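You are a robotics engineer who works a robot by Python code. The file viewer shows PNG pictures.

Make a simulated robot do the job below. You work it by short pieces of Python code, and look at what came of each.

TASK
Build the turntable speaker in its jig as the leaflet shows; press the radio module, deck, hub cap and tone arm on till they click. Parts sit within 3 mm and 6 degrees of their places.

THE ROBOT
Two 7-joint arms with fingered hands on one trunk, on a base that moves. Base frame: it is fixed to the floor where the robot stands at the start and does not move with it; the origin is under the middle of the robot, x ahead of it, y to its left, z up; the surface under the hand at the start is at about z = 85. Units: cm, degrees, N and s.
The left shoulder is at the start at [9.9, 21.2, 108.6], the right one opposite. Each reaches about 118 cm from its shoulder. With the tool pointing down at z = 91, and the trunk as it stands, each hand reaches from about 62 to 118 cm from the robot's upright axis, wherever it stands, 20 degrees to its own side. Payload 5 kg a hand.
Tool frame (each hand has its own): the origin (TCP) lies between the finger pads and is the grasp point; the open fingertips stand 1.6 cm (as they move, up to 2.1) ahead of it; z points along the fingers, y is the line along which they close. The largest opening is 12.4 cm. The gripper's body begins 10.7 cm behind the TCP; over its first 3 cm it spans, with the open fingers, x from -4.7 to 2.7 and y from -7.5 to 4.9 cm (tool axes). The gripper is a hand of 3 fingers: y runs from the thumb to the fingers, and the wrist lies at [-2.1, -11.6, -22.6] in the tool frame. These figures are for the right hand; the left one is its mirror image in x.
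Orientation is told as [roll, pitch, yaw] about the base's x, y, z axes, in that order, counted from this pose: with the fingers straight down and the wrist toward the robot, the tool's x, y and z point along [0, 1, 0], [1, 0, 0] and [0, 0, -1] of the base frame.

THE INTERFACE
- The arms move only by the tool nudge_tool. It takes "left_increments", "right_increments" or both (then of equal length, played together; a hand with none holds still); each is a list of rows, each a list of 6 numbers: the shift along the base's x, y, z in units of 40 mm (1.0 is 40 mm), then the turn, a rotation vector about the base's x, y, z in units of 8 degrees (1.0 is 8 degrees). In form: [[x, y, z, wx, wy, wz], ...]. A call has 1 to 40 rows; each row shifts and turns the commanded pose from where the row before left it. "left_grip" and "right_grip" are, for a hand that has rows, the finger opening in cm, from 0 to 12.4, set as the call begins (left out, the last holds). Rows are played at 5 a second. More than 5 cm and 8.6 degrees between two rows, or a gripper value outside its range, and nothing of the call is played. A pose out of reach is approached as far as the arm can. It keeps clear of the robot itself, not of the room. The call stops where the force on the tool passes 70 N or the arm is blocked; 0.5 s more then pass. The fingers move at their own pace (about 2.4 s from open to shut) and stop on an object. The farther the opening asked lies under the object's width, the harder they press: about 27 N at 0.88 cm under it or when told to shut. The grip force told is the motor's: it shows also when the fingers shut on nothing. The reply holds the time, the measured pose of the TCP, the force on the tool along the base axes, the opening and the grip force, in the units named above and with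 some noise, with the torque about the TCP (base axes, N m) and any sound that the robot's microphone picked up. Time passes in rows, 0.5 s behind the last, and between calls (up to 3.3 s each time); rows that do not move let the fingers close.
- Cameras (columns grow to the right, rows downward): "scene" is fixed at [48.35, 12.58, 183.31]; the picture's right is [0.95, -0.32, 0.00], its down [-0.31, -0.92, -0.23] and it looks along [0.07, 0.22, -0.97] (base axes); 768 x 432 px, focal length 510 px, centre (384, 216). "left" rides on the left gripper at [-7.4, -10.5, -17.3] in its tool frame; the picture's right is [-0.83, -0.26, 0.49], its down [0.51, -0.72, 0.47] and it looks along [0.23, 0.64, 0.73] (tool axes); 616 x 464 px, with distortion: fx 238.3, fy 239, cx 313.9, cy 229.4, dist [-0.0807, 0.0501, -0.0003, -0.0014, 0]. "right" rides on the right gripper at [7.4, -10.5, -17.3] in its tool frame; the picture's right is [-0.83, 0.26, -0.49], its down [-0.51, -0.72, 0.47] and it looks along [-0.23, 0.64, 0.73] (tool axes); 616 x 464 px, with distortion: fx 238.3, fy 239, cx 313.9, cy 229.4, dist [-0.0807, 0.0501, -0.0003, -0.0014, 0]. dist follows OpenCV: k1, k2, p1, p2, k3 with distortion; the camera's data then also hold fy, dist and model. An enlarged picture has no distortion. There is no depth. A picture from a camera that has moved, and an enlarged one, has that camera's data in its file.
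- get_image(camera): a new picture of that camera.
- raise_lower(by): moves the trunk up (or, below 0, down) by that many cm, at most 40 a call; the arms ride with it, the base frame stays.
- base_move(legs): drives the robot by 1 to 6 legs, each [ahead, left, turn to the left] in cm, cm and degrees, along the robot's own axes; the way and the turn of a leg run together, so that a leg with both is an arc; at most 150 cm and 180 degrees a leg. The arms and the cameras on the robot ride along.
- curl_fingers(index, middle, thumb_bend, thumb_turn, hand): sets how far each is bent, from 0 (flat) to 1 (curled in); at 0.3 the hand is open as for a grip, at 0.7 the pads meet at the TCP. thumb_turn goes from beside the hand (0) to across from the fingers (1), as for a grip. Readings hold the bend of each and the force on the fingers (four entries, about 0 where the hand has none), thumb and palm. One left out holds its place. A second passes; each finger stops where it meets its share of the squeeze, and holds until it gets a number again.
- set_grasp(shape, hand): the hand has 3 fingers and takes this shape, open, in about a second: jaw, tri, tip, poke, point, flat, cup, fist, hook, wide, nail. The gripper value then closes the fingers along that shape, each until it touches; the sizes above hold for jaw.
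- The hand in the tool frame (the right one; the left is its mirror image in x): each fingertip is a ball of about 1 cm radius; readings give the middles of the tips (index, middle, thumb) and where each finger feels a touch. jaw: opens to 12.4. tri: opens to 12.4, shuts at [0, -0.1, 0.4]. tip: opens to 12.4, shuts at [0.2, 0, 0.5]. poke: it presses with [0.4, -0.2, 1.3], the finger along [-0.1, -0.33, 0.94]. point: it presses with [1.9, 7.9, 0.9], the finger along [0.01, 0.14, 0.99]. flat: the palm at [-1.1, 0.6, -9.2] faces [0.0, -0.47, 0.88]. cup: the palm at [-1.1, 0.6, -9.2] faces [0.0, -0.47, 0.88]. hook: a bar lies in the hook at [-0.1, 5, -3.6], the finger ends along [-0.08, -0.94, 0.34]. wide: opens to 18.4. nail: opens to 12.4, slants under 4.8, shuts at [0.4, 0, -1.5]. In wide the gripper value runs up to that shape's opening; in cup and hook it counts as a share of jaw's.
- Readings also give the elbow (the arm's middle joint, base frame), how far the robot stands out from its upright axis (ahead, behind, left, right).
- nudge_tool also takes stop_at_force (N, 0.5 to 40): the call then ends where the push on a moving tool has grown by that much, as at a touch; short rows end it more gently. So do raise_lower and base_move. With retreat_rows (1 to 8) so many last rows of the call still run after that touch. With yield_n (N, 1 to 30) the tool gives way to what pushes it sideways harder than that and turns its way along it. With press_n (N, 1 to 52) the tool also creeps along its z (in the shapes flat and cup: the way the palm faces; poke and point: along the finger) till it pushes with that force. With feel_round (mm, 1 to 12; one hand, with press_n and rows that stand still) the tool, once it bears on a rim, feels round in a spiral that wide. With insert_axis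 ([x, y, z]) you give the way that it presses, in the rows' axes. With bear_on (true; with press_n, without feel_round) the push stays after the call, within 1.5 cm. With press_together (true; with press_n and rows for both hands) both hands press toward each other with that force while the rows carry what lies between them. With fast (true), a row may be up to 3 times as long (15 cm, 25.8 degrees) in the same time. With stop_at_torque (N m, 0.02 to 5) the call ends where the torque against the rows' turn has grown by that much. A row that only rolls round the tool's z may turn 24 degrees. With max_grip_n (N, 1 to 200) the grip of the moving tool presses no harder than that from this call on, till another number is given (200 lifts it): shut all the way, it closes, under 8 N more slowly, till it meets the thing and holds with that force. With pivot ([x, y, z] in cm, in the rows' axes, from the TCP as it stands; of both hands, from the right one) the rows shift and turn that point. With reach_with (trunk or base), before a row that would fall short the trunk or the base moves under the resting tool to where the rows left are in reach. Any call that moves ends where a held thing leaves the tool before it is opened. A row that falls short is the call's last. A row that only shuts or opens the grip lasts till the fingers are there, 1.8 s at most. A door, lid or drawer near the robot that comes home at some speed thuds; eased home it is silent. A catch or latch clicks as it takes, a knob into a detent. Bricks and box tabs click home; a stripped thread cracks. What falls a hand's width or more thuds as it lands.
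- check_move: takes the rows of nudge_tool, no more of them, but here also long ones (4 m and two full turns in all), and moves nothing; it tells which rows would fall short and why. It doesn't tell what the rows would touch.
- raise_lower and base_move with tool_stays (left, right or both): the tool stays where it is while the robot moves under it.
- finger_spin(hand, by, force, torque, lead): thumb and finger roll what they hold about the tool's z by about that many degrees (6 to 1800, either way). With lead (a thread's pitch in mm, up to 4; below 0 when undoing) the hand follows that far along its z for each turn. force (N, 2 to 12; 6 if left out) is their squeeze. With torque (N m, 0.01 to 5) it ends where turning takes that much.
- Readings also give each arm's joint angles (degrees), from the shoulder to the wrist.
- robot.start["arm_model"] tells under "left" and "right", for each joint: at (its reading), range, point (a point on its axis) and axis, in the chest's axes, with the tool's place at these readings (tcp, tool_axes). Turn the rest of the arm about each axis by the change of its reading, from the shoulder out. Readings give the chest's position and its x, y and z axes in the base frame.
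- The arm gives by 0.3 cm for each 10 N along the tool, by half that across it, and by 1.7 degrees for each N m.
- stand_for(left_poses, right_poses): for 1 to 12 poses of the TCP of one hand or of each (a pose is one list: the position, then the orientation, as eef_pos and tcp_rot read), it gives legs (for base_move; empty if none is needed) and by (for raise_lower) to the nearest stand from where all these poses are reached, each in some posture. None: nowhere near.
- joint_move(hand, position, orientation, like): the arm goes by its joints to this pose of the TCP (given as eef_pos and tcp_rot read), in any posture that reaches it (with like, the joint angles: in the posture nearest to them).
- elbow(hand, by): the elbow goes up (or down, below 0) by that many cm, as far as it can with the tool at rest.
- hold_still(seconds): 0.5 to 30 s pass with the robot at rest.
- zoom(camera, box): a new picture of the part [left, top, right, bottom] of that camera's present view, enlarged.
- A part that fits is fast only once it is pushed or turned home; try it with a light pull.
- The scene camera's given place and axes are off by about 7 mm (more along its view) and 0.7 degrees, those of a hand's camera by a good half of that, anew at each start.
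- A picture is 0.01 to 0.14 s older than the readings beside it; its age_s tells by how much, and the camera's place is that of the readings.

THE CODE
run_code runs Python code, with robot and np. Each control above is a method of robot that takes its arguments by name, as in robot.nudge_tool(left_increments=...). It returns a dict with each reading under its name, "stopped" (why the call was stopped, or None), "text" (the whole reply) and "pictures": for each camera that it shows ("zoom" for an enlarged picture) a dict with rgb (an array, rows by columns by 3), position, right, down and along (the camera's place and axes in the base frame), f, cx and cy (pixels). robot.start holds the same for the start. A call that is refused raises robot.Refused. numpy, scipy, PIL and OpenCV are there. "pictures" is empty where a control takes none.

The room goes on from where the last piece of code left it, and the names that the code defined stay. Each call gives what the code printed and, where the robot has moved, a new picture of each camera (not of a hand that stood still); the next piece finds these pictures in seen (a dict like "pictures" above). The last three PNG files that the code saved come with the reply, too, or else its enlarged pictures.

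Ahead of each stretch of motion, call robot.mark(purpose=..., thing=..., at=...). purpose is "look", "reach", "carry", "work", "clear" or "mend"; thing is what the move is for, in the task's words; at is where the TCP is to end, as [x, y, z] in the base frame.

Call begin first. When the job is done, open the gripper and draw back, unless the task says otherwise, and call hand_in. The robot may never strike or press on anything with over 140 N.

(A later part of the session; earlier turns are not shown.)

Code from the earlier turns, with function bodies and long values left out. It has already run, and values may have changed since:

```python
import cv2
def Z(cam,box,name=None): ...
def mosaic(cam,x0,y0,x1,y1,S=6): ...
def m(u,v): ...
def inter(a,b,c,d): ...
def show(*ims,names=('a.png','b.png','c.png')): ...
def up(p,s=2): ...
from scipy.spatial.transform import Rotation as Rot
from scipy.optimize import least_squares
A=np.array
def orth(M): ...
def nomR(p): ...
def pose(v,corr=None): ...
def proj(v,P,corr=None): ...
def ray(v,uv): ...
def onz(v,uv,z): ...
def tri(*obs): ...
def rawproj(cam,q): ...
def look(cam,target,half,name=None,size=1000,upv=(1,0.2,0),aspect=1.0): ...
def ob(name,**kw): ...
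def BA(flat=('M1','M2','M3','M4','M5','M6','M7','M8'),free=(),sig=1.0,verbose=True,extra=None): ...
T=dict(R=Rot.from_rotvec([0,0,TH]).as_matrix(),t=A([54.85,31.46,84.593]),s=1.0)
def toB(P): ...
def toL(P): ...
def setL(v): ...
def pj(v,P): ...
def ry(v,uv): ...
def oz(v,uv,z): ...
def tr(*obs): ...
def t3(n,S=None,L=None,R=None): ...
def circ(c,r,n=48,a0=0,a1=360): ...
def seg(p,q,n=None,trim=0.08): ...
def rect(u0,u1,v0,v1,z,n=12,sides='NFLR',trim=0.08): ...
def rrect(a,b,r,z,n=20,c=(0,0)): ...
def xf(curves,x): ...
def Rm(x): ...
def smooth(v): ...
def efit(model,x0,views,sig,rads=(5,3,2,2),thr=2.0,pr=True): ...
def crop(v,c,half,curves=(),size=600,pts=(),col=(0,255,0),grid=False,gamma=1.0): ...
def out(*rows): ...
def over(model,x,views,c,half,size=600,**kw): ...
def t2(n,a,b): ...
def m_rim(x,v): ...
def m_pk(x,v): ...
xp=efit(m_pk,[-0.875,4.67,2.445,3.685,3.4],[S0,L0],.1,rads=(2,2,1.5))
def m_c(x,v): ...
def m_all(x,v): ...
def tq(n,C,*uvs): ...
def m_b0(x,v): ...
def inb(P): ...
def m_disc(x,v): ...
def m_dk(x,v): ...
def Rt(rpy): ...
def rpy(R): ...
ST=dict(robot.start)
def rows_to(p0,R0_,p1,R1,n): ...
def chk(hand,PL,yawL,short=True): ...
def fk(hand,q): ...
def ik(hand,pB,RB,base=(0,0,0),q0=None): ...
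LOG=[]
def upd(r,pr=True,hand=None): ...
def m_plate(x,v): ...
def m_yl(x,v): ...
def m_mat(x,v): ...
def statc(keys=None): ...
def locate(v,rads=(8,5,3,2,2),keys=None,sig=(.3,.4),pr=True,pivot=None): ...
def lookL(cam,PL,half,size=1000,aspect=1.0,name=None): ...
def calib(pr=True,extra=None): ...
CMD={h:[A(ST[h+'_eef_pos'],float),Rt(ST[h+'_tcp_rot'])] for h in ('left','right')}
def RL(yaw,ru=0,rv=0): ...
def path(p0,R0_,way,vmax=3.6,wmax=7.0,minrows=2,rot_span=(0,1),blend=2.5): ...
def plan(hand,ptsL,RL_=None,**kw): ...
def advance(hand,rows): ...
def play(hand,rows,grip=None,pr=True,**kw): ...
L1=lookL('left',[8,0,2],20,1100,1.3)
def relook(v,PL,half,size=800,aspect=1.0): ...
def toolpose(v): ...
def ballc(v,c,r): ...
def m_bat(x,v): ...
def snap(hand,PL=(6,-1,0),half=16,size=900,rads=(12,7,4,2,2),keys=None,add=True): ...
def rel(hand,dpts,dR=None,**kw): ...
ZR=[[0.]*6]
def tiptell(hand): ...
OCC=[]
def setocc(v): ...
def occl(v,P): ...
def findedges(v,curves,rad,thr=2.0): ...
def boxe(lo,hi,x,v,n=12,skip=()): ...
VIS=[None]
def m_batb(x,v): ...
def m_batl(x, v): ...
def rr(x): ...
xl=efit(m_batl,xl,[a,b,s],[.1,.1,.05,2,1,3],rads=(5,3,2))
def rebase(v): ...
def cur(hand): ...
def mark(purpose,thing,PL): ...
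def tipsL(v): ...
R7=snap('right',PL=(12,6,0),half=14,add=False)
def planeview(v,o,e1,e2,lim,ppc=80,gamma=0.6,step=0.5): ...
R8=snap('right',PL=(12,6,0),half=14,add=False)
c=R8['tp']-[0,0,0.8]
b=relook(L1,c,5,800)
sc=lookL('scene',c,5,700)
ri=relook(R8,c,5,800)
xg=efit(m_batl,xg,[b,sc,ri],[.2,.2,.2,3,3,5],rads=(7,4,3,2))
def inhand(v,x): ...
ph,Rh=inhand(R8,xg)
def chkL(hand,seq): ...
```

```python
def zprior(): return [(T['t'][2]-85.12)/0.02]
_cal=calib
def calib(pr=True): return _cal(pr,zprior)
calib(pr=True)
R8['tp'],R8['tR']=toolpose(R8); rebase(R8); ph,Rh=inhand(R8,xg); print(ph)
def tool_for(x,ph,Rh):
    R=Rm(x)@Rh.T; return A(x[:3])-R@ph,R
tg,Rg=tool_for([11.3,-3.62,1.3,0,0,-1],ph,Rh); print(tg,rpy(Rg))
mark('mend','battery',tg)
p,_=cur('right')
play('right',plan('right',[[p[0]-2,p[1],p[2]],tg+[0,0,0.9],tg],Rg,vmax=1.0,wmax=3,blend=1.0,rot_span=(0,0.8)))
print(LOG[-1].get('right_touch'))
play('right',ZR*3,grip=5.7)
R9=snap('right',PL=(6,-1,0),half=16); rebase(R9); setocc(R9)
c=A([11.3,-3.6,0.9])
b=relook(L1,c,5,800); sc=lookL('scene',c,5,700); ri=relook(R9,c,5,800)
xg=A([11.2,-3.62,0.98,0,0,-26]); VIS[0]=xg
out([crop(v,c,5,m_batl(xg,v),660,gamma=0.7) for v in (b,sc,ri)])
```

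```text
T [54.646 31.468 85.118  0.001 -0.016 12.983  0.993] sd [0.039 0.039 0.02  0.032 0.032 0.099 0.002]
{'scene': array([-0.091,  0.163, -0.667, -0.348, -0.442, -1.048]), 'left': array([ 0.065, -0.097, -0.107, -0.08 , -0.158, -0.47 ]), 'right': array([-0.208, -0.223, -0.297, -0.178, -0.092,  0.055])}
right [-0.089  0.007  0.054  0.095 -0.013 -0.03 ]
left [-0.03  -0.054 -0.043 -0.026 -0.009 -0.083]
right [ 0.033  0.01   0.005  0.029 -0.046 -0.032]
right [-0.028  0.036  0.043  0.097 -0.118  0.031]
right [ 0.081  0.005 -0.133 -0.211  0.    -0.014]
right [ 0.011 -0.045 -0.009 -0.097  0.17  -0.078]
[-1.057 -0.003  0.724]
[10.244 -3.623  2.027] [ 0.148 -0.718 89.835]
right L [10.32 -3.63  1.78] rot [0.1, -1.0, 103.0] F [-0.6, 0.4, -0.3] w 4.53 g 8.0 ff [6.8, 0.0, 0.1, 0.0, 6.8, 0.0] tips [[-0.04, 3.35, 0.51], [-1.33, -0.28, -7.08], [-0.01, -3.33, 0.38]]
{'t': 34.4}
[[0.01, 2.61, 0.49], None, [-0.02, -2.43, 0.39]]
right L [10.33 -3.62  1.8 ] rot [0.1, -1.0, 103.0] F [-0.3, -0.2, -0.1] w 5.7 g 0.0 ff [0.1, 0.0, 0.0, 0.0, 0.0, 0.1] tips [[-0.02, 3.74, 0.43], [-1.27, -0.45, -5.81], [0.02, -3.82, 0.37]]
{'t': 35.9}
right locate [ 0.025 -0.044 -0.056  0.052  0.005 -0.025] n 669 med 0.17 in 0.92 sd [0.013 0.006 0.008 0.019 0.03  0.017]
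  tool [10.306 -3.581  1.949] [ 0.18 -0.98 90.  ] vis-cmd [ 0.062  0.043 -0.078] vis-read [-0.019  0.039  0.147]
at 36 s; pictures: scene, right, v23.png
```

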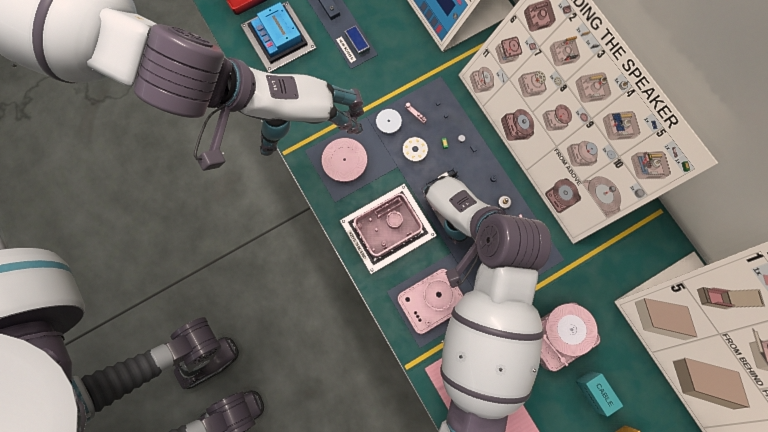

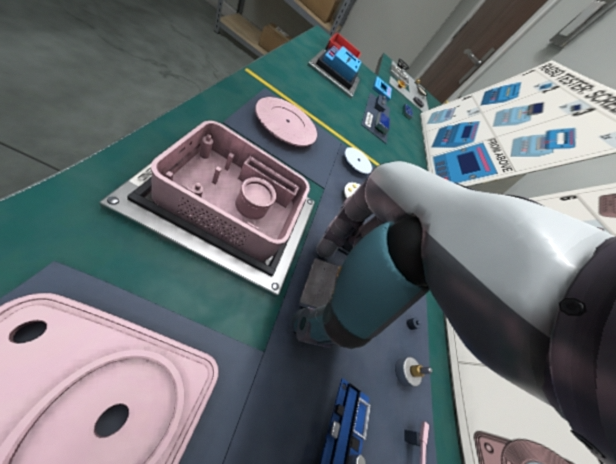

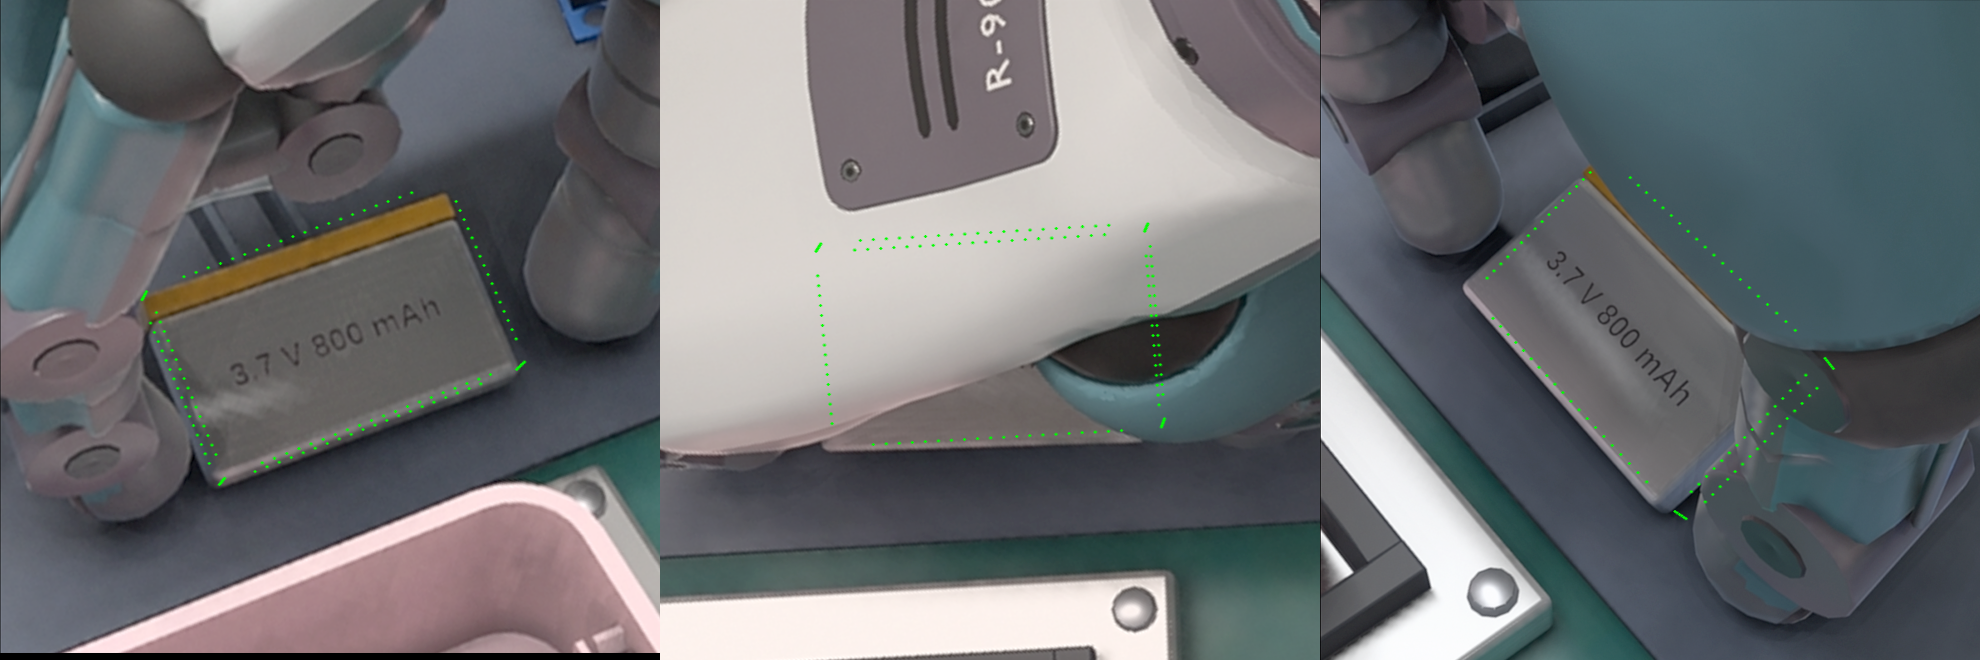

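```python
xg=A([11.05,-3.54,0.93,0,0,-24]); VIS[0]=xg
xg=efit(m_batl,xg,[b,sc,ri],[.2,.2,.1,3,3,5],rads=(7,4,3,2))
o1=[crop(v,c,4,m_batl(xg,v),600,gamma=0.7) for v in (b,ri)]
xl2=xg.copy(); Rb=Rm(xl2); pin2=A(xl2[:3])+Rb@A([1.15,0,0.03]); print('pinch',pin2)
Rg=Rot.from_rotvec(Rb[:,1]*np.radians(43)).as_matrix()@RL(90+xl2[3])
tg=pin2-Rg@A([0.0,0.06,0.46]); print(tg,rpy(Rg))
rows=plan('right',[tg+[0,0,0.45]],Rg,wmax=5)
print(len(rows),robot.check_move(right_increments=rows)['text'])
out(o1)
```

```text
[ 11.072  -3.513   0.963  -1.251   0.189 -31.486] | n [93, 17, 34] of [126, 126, 100] med 0.74 sd [0.007 0.005 0.01  0.126 0.325 0.558]
pinch [12.037 -3.539  1.589]
[12.35  -3.603  1.926] [42.995 -0.064 89.38 ]
12 every row is in reach
right fingertips at the last pose, as now bent (base frame): [[66.2, 34.3, 87.1], [72.3, 31.2, 90.8], [67.9, 26.8, 87.1]]
at 36 s; pictures: scene, v24.png
```

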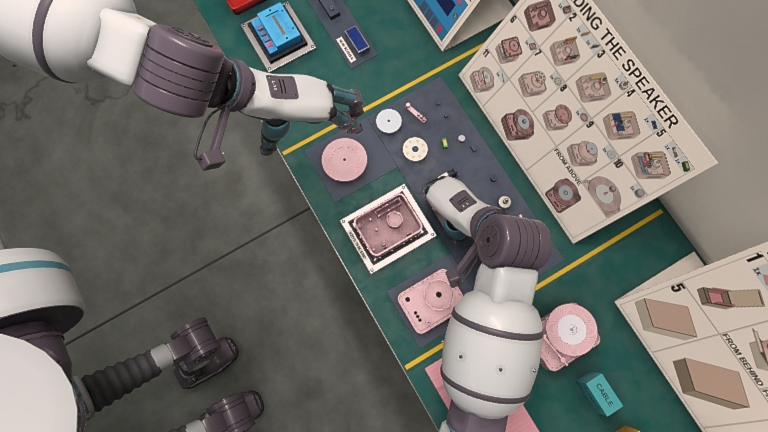

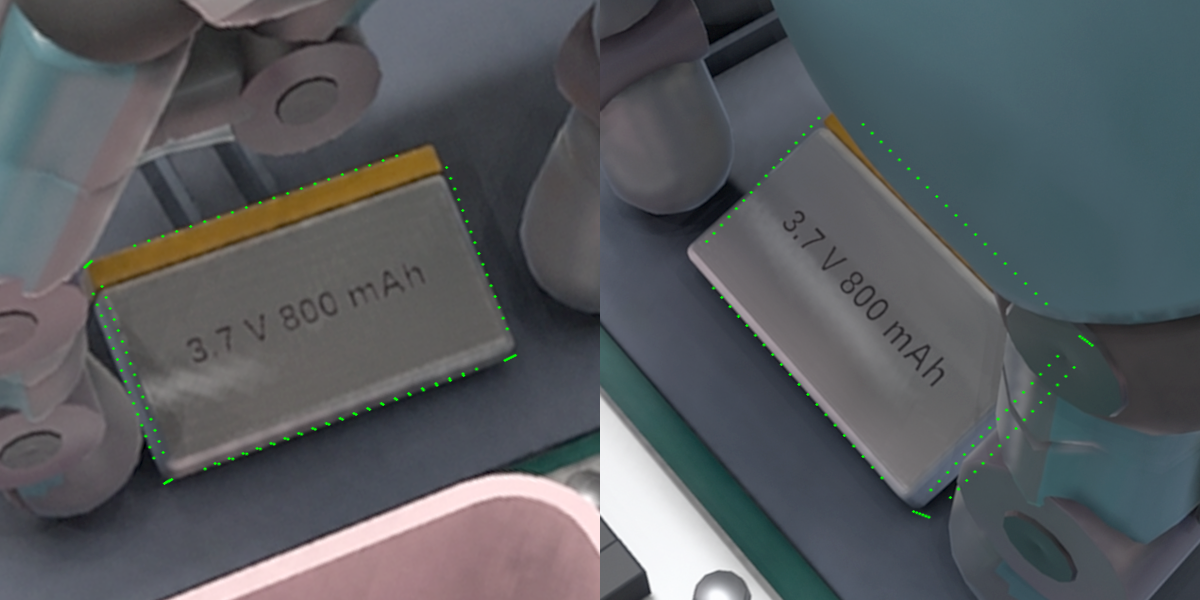

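```python
xl2=A([11.07,-3.52,0.93,-1.0,0,-25]); Rb=Rm(xl2); pin2=A(xl2[:3])+Rb@A([1.15,0,0.03]); print('pinch',pin2)
Rg=Rot.from_rotvec(Rb[:,1]*np.radians(43)).as_matrix()@RL(90+xl2[3])
tg=pin2-Rg@A([0.0,0.06,0.46]); print(tg,rpy(Rg))
mark('mend','battery',tg)
play('right',plan('right',[tg+[0,0,0.2]],Rg,wmax=5))
print(ST['right_joint angles'])
R10=snap('right',PL=(12,8,0),half=14,add=False); setocc(R10)
c=A([11.6,-3.6,1.2])
b=relook(L1,c,5,800); sc=lookL('scene',c,5,700); ri=relook(R10,c,5,800)
xg=xl2.copy(); VIS[0]=xg
xg=efit(m_batl,xg,[b,sc,ri],[.2,.2,.03,3,1,1],rads=(5,3,2))
ti=tipsL(R10); print(ti,[Rm(xg).T@(t-xg[:3]) for t in ti])
out([crop(v,c,5,m_batl(xg,v)+[ballc(v,t,1) for t in ti],660,gamma=0.7) for v in (b,sc,ri)])
```

```text
pinch [12.099 -3.54   1.443]
[12.412 -3.604  1.78 ] [42.999 -0.05  89.313]
right L [12.36 -3.69  1.97] rot [43.1, 0.1, 102.1] F [-0.3, 0.3, 0.5] w 5.74 g 0.0 ff [0.0, 0.1, 0.1, 0.1, 0.1, 0.0] tips [[-0.02, 3.74, 0.43], [-1.27, -0.45, -5.74], [0.02, -3.82, 0.37]]
{'t': 38.6}
[113.6, 7.3, -60.4, 35.2, 114.0, -108.3, -39.9]
right locate [-0.212 -0.003 -0.054  0.124 -0.2   -0.207] n 260 med 0.24 in 0.92 sd [0.056 0.031 0.039 0.055 0.049 0.075]
  tool [12.238 -3.672  1.966] [42.95 -0.02 88.8 ] vis-cmd [-0.174 -0.068 -0.013] vis-read [-0.117  0.023 -0.006]
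[ 11.062  -3.509   0.963  -0.569   0.571 -24.775] | n [87, 105, 52] of [126, 126, 126] med 0.9 sd [0.003 0.002 0.005 0.103 0.149 0.334]
[array([12.039,  0.073,  1.639]), array([17.068, -4.225,  5.302]), array([11.891, -7.486,  1.708])] [array([1.127, 3.597, 0.17 ]), array([ 7.28 , -0.615,  1.43 ]), array([ 1.113, -3.961,  0.367])]
at 39 s; pictures: scene, right, v25.png
```

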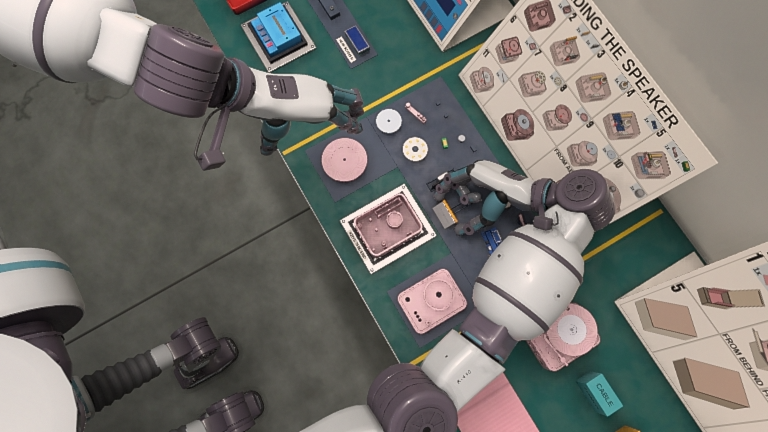

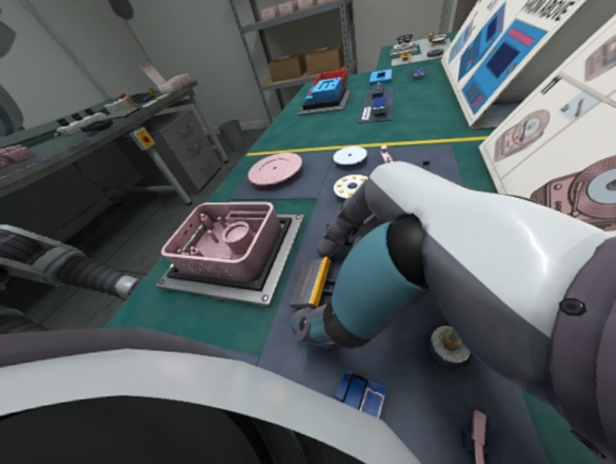

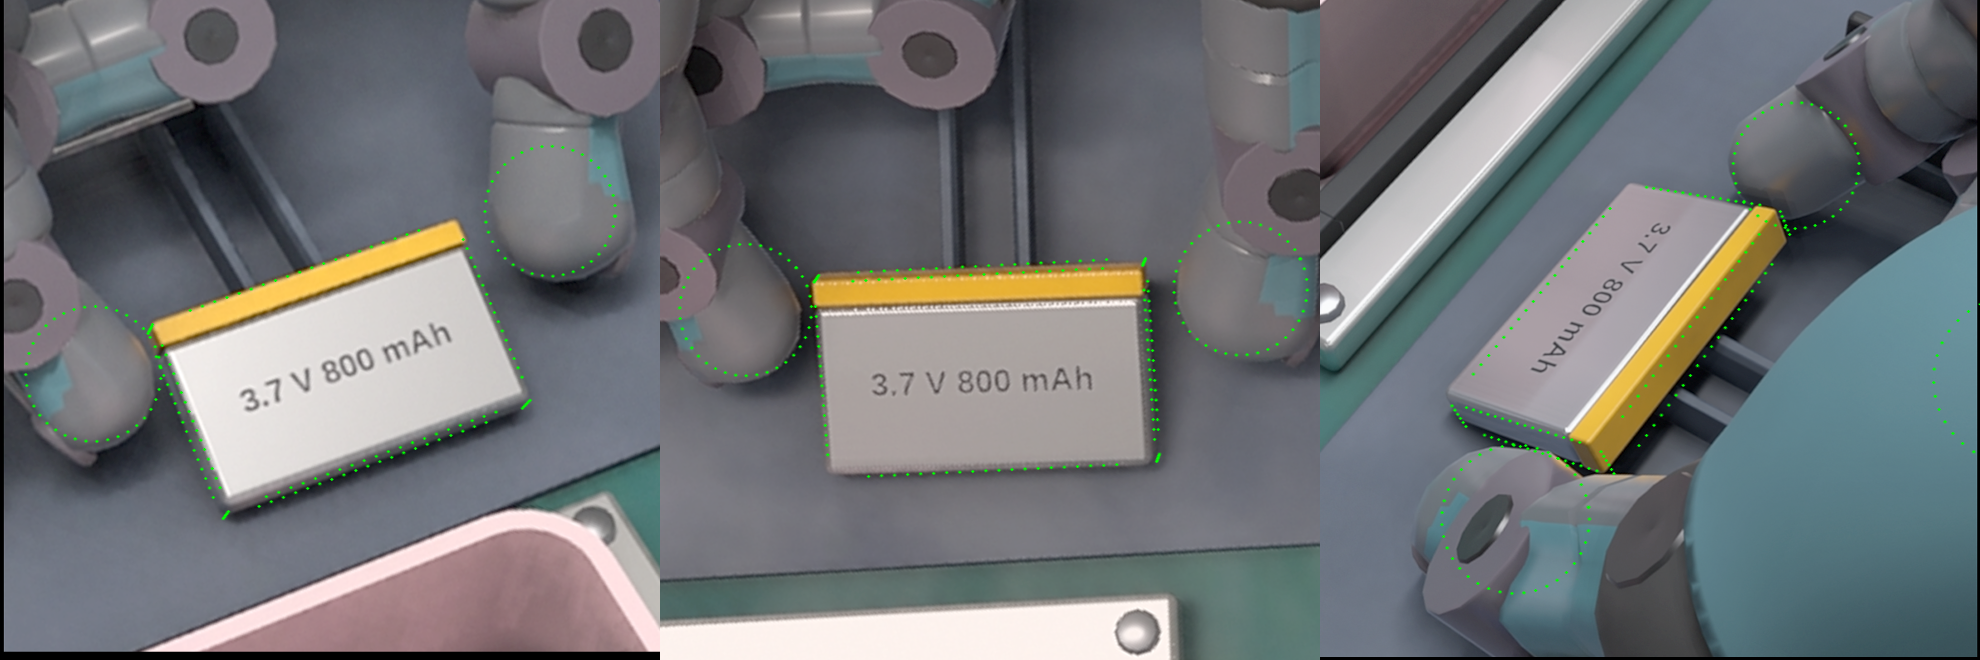

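```python
rebase(R10)
play('right',rel('right',[[0.17,0.11,-0.16]],minrows=2))
play('right',ZR,grip=0,max_grip_n=8); print(LOG[-1].get('right_touch'))
mark('carry','battery',[1.9,3.3,6.2])
play('right',rel('right',[[0,0,1.2]],minrows=5)); print(LOG[-1].get('right_touch'))
c=A([11.6,-3.6,2.4]); tp,tR=cur('right'); setocc(dict(cam='right',tp=tp,tR=tR,tips=A(ST['right_fingertips'])))
b=relook(L1,c,5,800); sc=lookL('scene',c,5,700)
def m_batl(x,v): return boxe([-1.46,-2.47,-0.29],[1.52,2.47,0.29],x,v)
xg=xg+A([0,0,1.2,0,0,0]); VIS[0]=xg
xg=efit(m_batl,xg,[b,sc],[.2,.2,.2,3,3,3],rads=(6,4,3,2))
out([crop(v,c,4,m_batl(xg,v),600,gamma=0.7) for v in (b,sc)])
ph,Rh=inhand(dict(tp=tp,tR=tR),xg); print(ph,Rh)
for t in LOG[-1]['right_touch']:
    if t: print('touch in part',Rh.T@(A(t)-ph))
```

```text
right L [12.55 -3.5   1.82] rot [43.1, 0.1, 102.1] F [-0.5, -0.4, 0.4] w 5.74 g 0.0 ff [0.0, 0.0, 0.0, 0.0, 0.7, 0.0] tips [[-0.02, 3.74, 0.43], [-1.27, -0.45, -5.74], [0.02, -3.82, 0.37]]
{'t': 39.5}
right L [12.57 -3.54  1.8 ] rot [43.0, 0.2, 102.1] F [0.7, 0.4, 0.6] w 4.56 g 8.3 ff [6.7, 0.0, 0.1, 0.0, 7.7, 0.0] tips [[0.09, 3.21, 0.46], [-1.34, -0.38, -6.45], [0.01, -3.38, 0.43]]
{'t': 40.8}
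[[0.08, 2.48, 0.44], None, [-0.11, -2.76, 0.45]]
right L [12.4  -3.58  2.9 ] rot [43.0, 0.2, 102.1] F [-0.3, 0.0, -0.5] w 4.59 g 8.3 ff [7.8, 0.0, 0.0, 0.0, 7.7, 0.1] tips [[0.12, 3.06, 0.42], [-1.34, -0.31, -7.2], [0.07, -3.4, 0.34]]
{'t': 42.1}
[[0.09, 2.37, 0.47], None, [-0.01, -2.69, 0.32]]
[ 10.983  -3.49    2.23   -0.512   1.625 -24.668] | n [74, 83] of [123, 123] med 0.52 sd [0.007 0.004 0.009 0.146 0.29  0.401]
[0.515 0.042 1.54 ] [[-0.381  0.035  0.924]
 [ 0.004  0.999 -0.036]
 [-0.925 -0.01  -0.381]]
touch in part [ 1.162  2.322 -0.069]
touch in part [ 1.317 -2.737  0.078]
at 42 s; pictures: scene, right, v26.png
```

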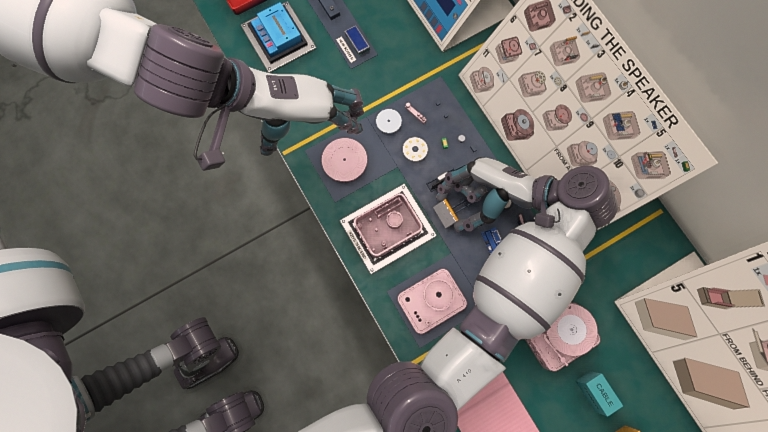

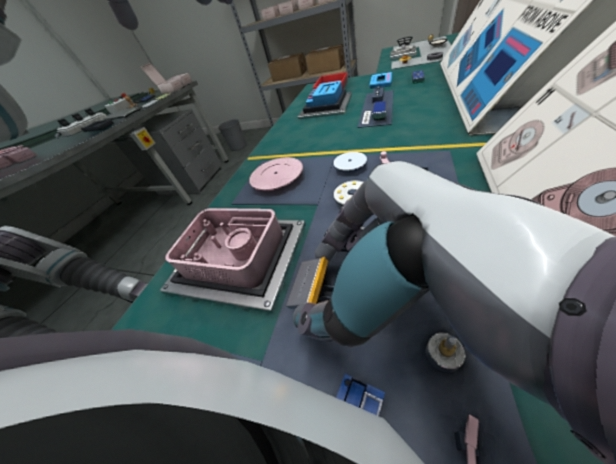

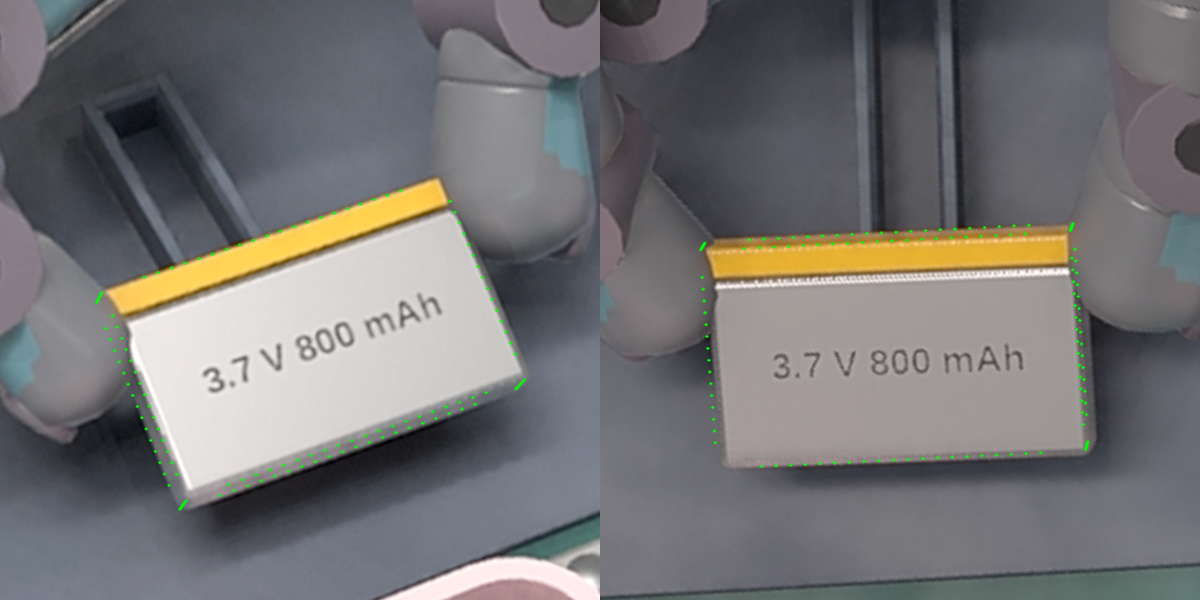

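```python
RUP=A([[0,1,0],[0,0,1],[1,0,0.]])
ph=ph+A([0,-0.15,0])
Rg=RUP@Rh.T; tg=A([1.896,3.069,6.15])-Rg@ph; print(tg,rpy(Rg))
p,_=cur('right')
rows=plan('right',[[p[0]-0.5,p[1],9.3],[tg[0]+1,tg[1]-1,9.3],tg],Rg,vmax=1.6,wmax=6.5,rot_span=(0.05,0.85))
print(len(rows),robot.check_move(right_increments=rows)['text'].split('\n')[0])
play('right',rows); print(LOG[-1].get('right_touch'))
OCC.clear()
R11=snap('right',PL=(4,-2,0),half=14); rebase(R11); setocc(R11)
def m_batu(x,v): return boxe([-2.47,-0.29,-1.46],[2.47,0.29,1.52],x,v)
xg=A([1.896,3.069,6.15,0,0,0]); VIS[0]=xg; c=A([1.9,3.07,5.3])
b=relook(L1,c,4.5,800); sc=lookL('scene',c,4.5,700); ri=relook(R11,c,4.5,800)
out([crop(v,c,4.5,m_batu(xg,v)+m_pk(xp,0),660,gamma=0.7) for v in (b,sc,ri)])
```

```text
[2.001 3.176 7.771] [-22.405  -0.247  -2.059]
28 right hand would fall short: row 24, 25, 27 (row 24: the arm would meet the other arm; short by 0.5 cm and 0.0 degrees; the last pose is in reach with the trunk moved by 5.0 cm; with reach_with the robot looks for a place from which the rows are in reach)
right L [3.41 2.11 8.94] rot [-22.4, 0.3, 11.0] F [-0.4, -0.8, 0.2] w 4.39 g 8.2 ff [6.9, 0.0, 0.0, 0.0, 6.9, 0.1] tips [[-0.01, 3.12, 0.44], [-1.34, -0.31, -7.2], [-0.05, -3.42, 0.38]]
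{'t': 47.2}
[[0.03, 2.48, 0.52], None, [0.01, -2.54, 0.37]]
right locate [ 0.081 -0.041 -0.226  0.008 -0.118 -0.03 ] n 544 med 0.24 in 0.83 sd [0.013 0.009 0.013 0.019 0.03  0.018]
  tool [3.329 2.011 9.073] [-22.45   0.17  -1.99] vis-cmd [ 1.329 -1.165  1.302] vis-read [-0.08  -0.1    0.137]
at 47 s; pictures: scene, right, v27.png
```

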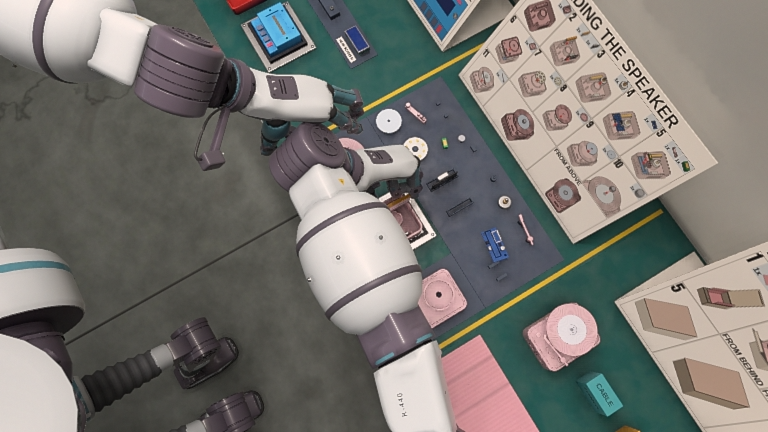

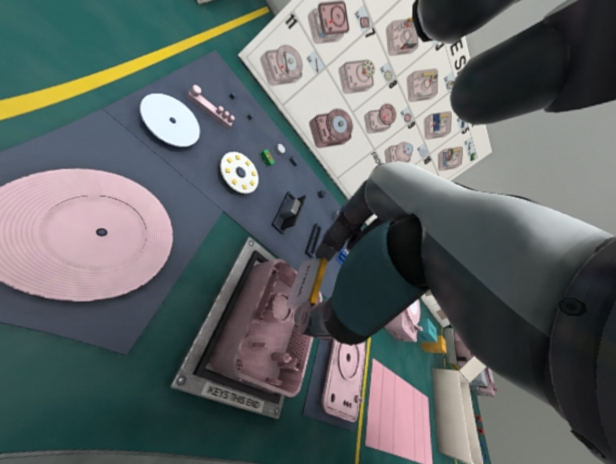

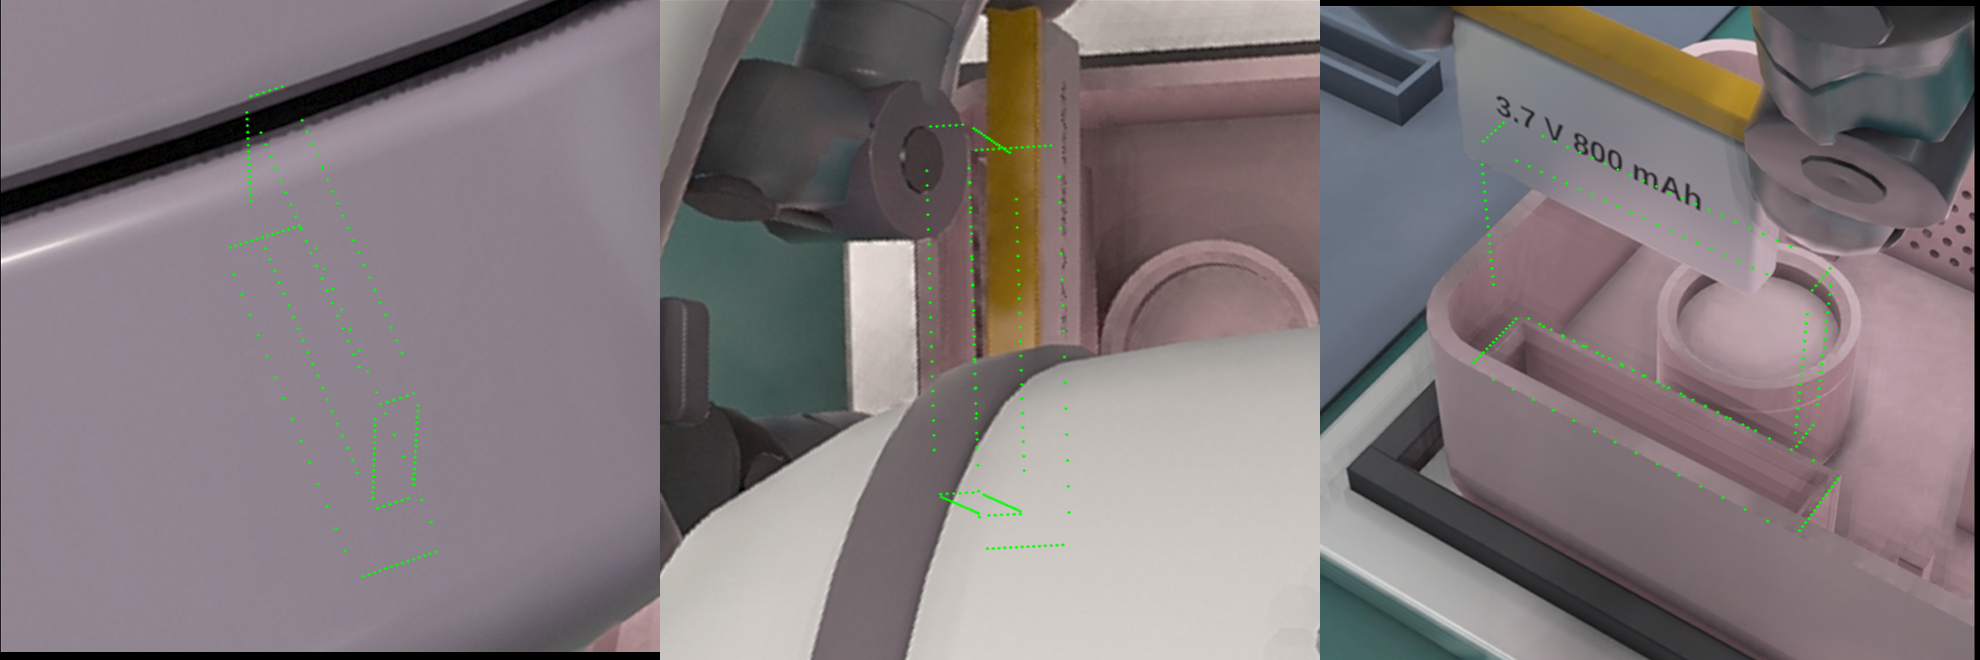

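```python
print(LOG[-1]['text'].split('chest axes')[1])
L1['tp'],L1['tR']=toolpose(L1); rebase(L1)
tgl=A([-2.2,25.5,11.5])
rows=plan('left',[[-5,22,22],tgl],RL(-30),vmax=3)
t_=robot.check_move(left_increments=rows)['text']; print(len(rows),t_)
assert t_.startswith('every')
mark('clear','left hand, to make room at the case',tgl)
play('left',rows); upd(LOG[-1])
OCC.clear()
R12=snap('right',PL=(4,-2,0),half=14); rebase(R12); setocc(R12)
L2=snap('left',PL=(4,2,0),half=17); rebase(L2)
Rg=R12['tR']; xg=np.r_[R12['tp']+Rg@ph,0,0,0]; VIS[0]=xg; c=xg[:3]-[0,0,0.8]
b=relook(L2,c,4.5,800); sc=lookL('scene',c,4.5,700); ri=relook(R12,c,4.5,800)
out([crop(v,c,4.5,m_batu(xg,v)+m_pk(xp,0),660,gamma=0.7) for v in (b,sc,ri)])
```

```text
: [[0.7894, 0.1675, -0.5906], [-0.2074, 0.9783, 0.0003], [0.5778, 0.1223, 0.807]]
8 every row is in reach
left fingertips at the last pose, as now bent (base frame): [[53.1, 52.7, 96.1], [53.9, 55.1, 96.0], [39.7, 57.8, 96.3]]
left L [-2.4  25.64 11.45] rot [-0.1, 0.2, -17.0] F [-0.5, 0.9, -0.1] w 12.33 g 0.1 ff [0.1, 0.0, 0.0, 0.1, 0.0, 0.0] tips [[-0.87, 7.06, 0.45], [1.62, 7.1, 0.49], [0.0, -7.27, 0.17]]
{'t': 49.3}
left L [-2.4  25.64 11.45] rot [-0.1, 0.2, -17.0] F [-0.5, 0.9, -0.1] w 12.33 g 0.1 ff [0.1, 0.0, 0.0, 0.1, 0.0, 0.0] tips [[-0.87, 7.06, 0.45], [1.62, 7.1, 0.49], [0.0, -7.27, 0.17]]
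right L [3.41 2.16 8.94] rot [-22.4, 0.3, 11.1] F [-0.3, 0.7, 0.2] w 4.45 g 8.1 ff [7.0, 0.0, 0.0, 0.1, 7.0, 0.0] tips [[0.09, 3.21, 0.52], [-1.34, -0.31, -7.2], [-0.02, -3.43, 0.29]]
{'t': 49.3}
right locate [ 0.078 -0.047 -0.233  0.005 -0.123 -0.018] n 552 med 0.25 in 0.8 sd [0.014 0.008 0.013 0.019 0.031 0.018]
  tool [3.334 2.067 9.069] [-22.46   0.21  -1.92] vis-cmd [ 0.004  0.056 -0.004] vis-read [-0.077 -0.095  0.132]
left locate [-0.099 -0.089  0.077 -0.003 -0.106 -0.023] n 693 med 0.19 in 0.85 sd [0.019 0.012 0.018 0.018 0.031 0.018]
  tool [-2.352 25.437 11.551] [ -0.04   0.23 -29.98] vis-cmd [-0.152 -0.063  0.051] vis-read [ 0.052 -0.2    0.104]
at 49 s; pictures: scene, left, v28.png
```

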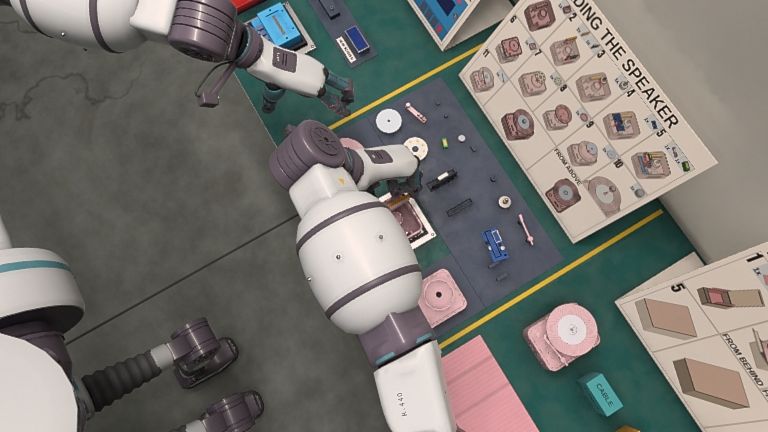

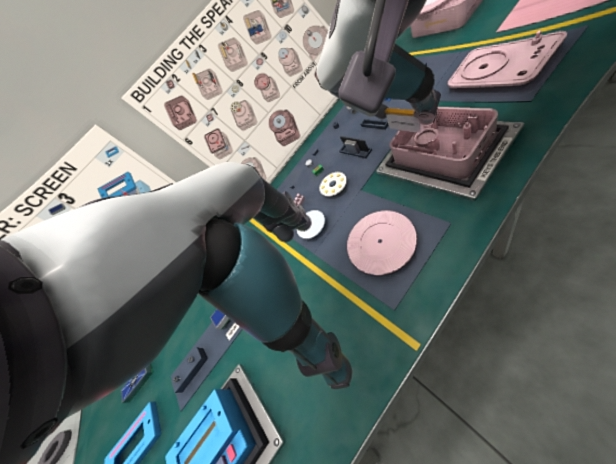

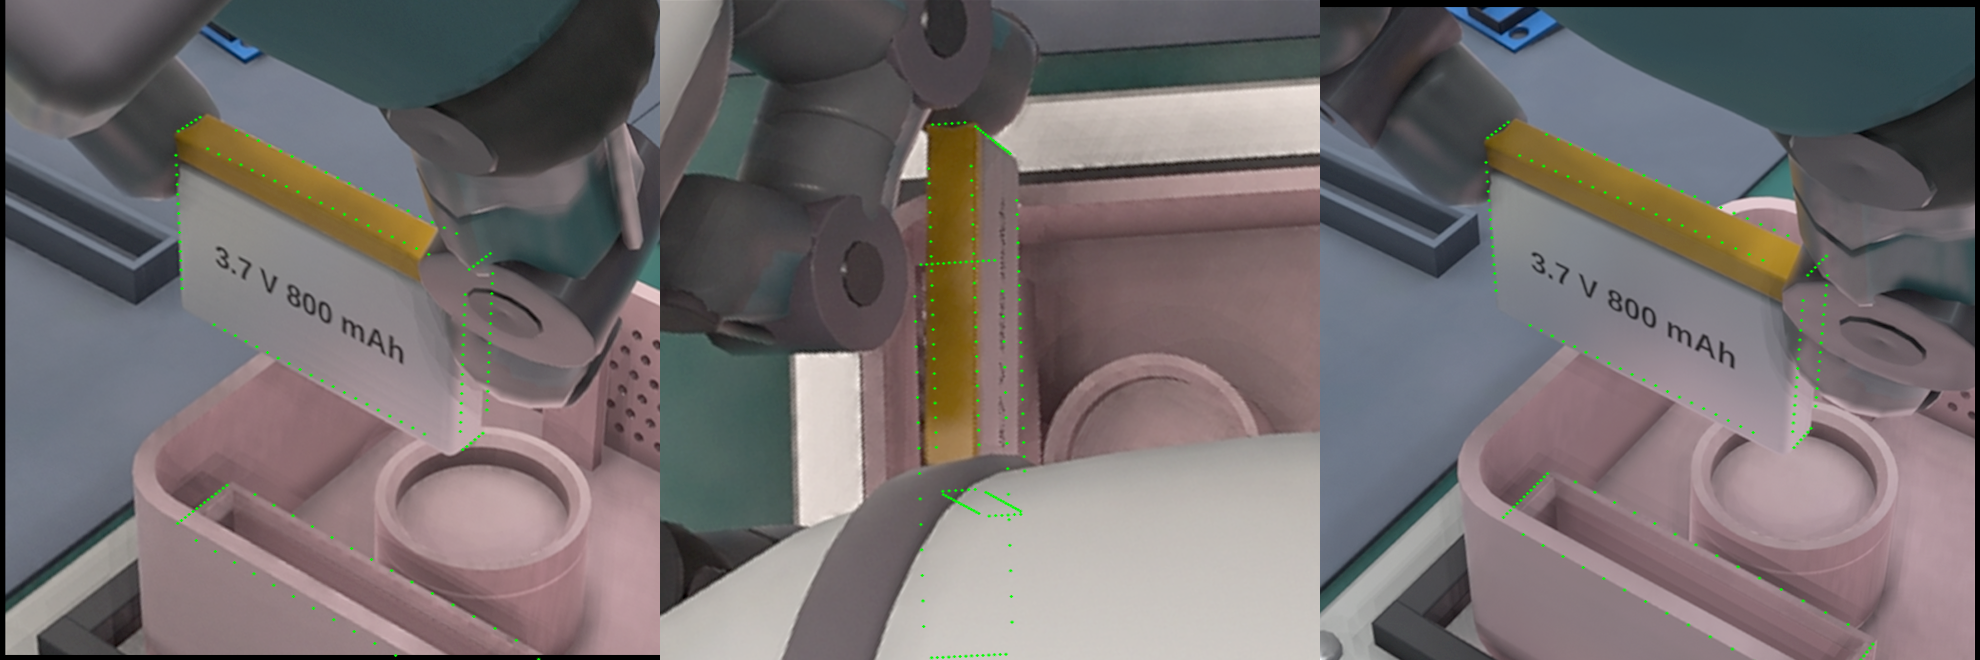

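```python
print(robot.check_move(right_increments=ZR)['text']); print([toB(t).round(1) for t in tipsL(R12)])
def m_batu(x,v): return boxe([-2.49,-0.335,1.15],[2.49,0.335,1.52],x,v)+boxe([-2.46,-0.29,-1.5],[2.46,0.29,1.1],x,v,skip=[(2,1)])
xg=efit(m_batu,xg,[b,sc,ri],[.2,.2,.2,3,3,3],rads=(7,5,3,2))
out([crop(v,c+[0,0,0.8],3.6,m_batu(xg,v),660,gamma=0.7) for v in (b,sc,ri)])
ph,Rh=inhand(R12,xg); print(ph)
```

```text
every row is in reach
right fingertips at the last pose, as now bent (base frame): [[60.5, 34.7, 93.5], [56.8, 35.6, 101.0], [54.1, 33.5, 93.7]]
[array([60.6, 34.7, 93.6]), array([ 56.8,  35.6, 101.2]), array([54.1, 33.4, 93.9])]
[ 3.211  1.998  7.427 -1.505  0.018 -0.663] | n [93, 80, 110] of [161, 161, 161] med 0.68 sd [0.004 0.003 0.003 0.099 0.077 0.129]
[ 0.559 -0.114  1.545]
at 49 s; pictures: scene, v29.png
```

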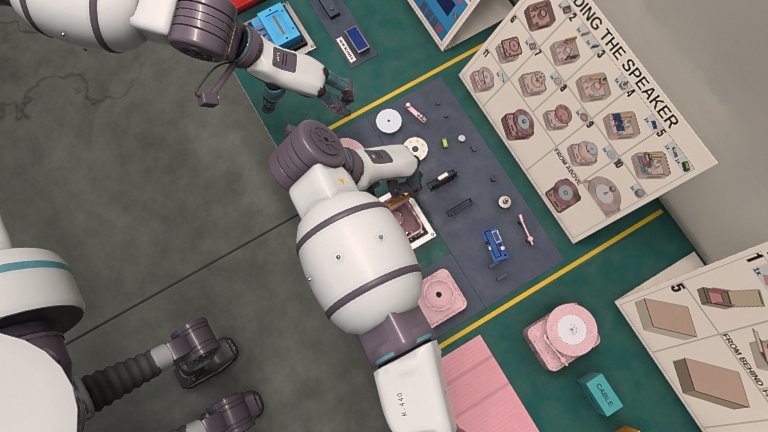

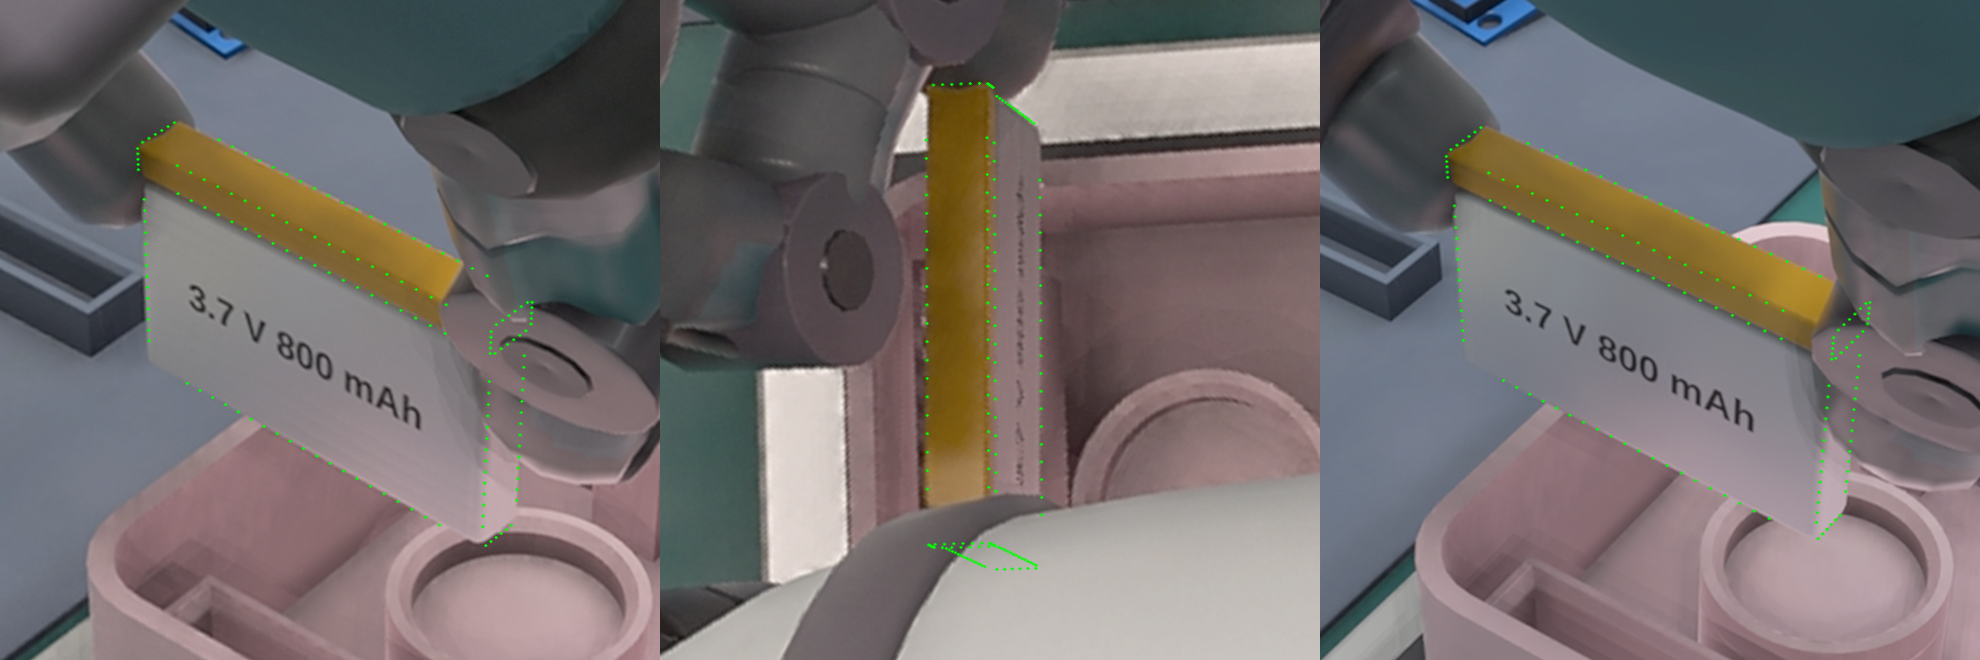

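```python
def go(hand,pts,R=None,grip=None,pk={},**kw):
    rows=plan(hand,pts,R,**pk)
    t_=robot.check_move(**{hand+'_increments':rows})['text']
    assert t_.startswith('every'),t_
    return play(hand,rows,grip,**kw)
def touch(hand): print('touch',LOG[-1].get(hand+'_touch'))
tg,Rg=tool_for([1.896,3.069,5.2,0,0,0],ph,Rh)
mark('carry','battery',tg-[0,0,0.7])
go('right',[tg+[0,0,1.4],tg],Rg,pk=dict(vmax=0.8,blend=0.7)); touch('right')
OCC.clear()
R13=snap('right',PL=(4,-2,0),half=14); rebase(R13); setocc(R13)
def partpose(v,ph,Rh):
    R=v['tR']@Rh; best=least_squares(lambda y:(Rm([0,0,0,*y])-R).ravel(),[np.degrees(np.arctan2(R[1,0],R[0,0])),0,0]).x
    return np.r_[v['tp']+v['tR']@ph,best]
xg=partpose(R13,ph,Rh); print(xg); VIS[0]=xg; c=xg[:3]-[0,0,0.3]
b=relook(L2,c,4.2,800); sc=lookL('scene',c,4.2,700); ri=relook(R13,c,4.2,800)
def m_batt(x,v): return boxe([-2.49,-0.335,1.15],[2.49,0.335,1.52],x,v)+boxe([-2.46,-0.29,-0.5],[2.46,0.29,1.1],x,v,skip=[(2,1),(2,0)])
xg=efit(m_batt,xg,[b,sc,ri],[.1,.1,.1,1,0.5,0.5],rads=(4,3,2))
out([crop(v,c,3.8,m_batu(xg,v)+m_pk(xp,0),660,gamma=0.7) for v in (b,sc,ri)])
```

```text
right L [1.95 3.13 6.79] rot [-22.4, 0.5, 12.5] F [0.3, -0.2, 0.1] w 4.46 g 7.9 ff [6.9, 0.0, 0.1, 0.0, 6.9, 0.1] tips [[0.09, 3.21, 0.52], [-1.34, -0.31, -7.2], [0.11, -3.41, 0.43]]
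{'t': 50.7}
touch [[0.09, 2.55, 0.57], None, [0.1, -2.5, 0.36]]
right locate [-0.07  -0.123 -0.053  0.02   0.029  0.008] n 469 med 0.33 in 0.8 sd [0.015 0.01  0.016 0.02  0.036 0.022]
  tool [1.911 3.137 6.799] [-22.44   0.64  -0.42] vis-cmd [-0.125 -0.006 -0.041] vis-read [-0.037  0.007  0.007]
[ 1.778  3.065  5.158 -0.003  0.058 -0.234]
[ 1.746  3.19   5.148 -1.109  3.577  0.098] | n [5, 63, 60] of [123, 123, 123] med 0.66 sd [0.006 0.01  0.004 0.119 0.385 0.184]
at 51 s; pictures: scene, right, v30.png
```

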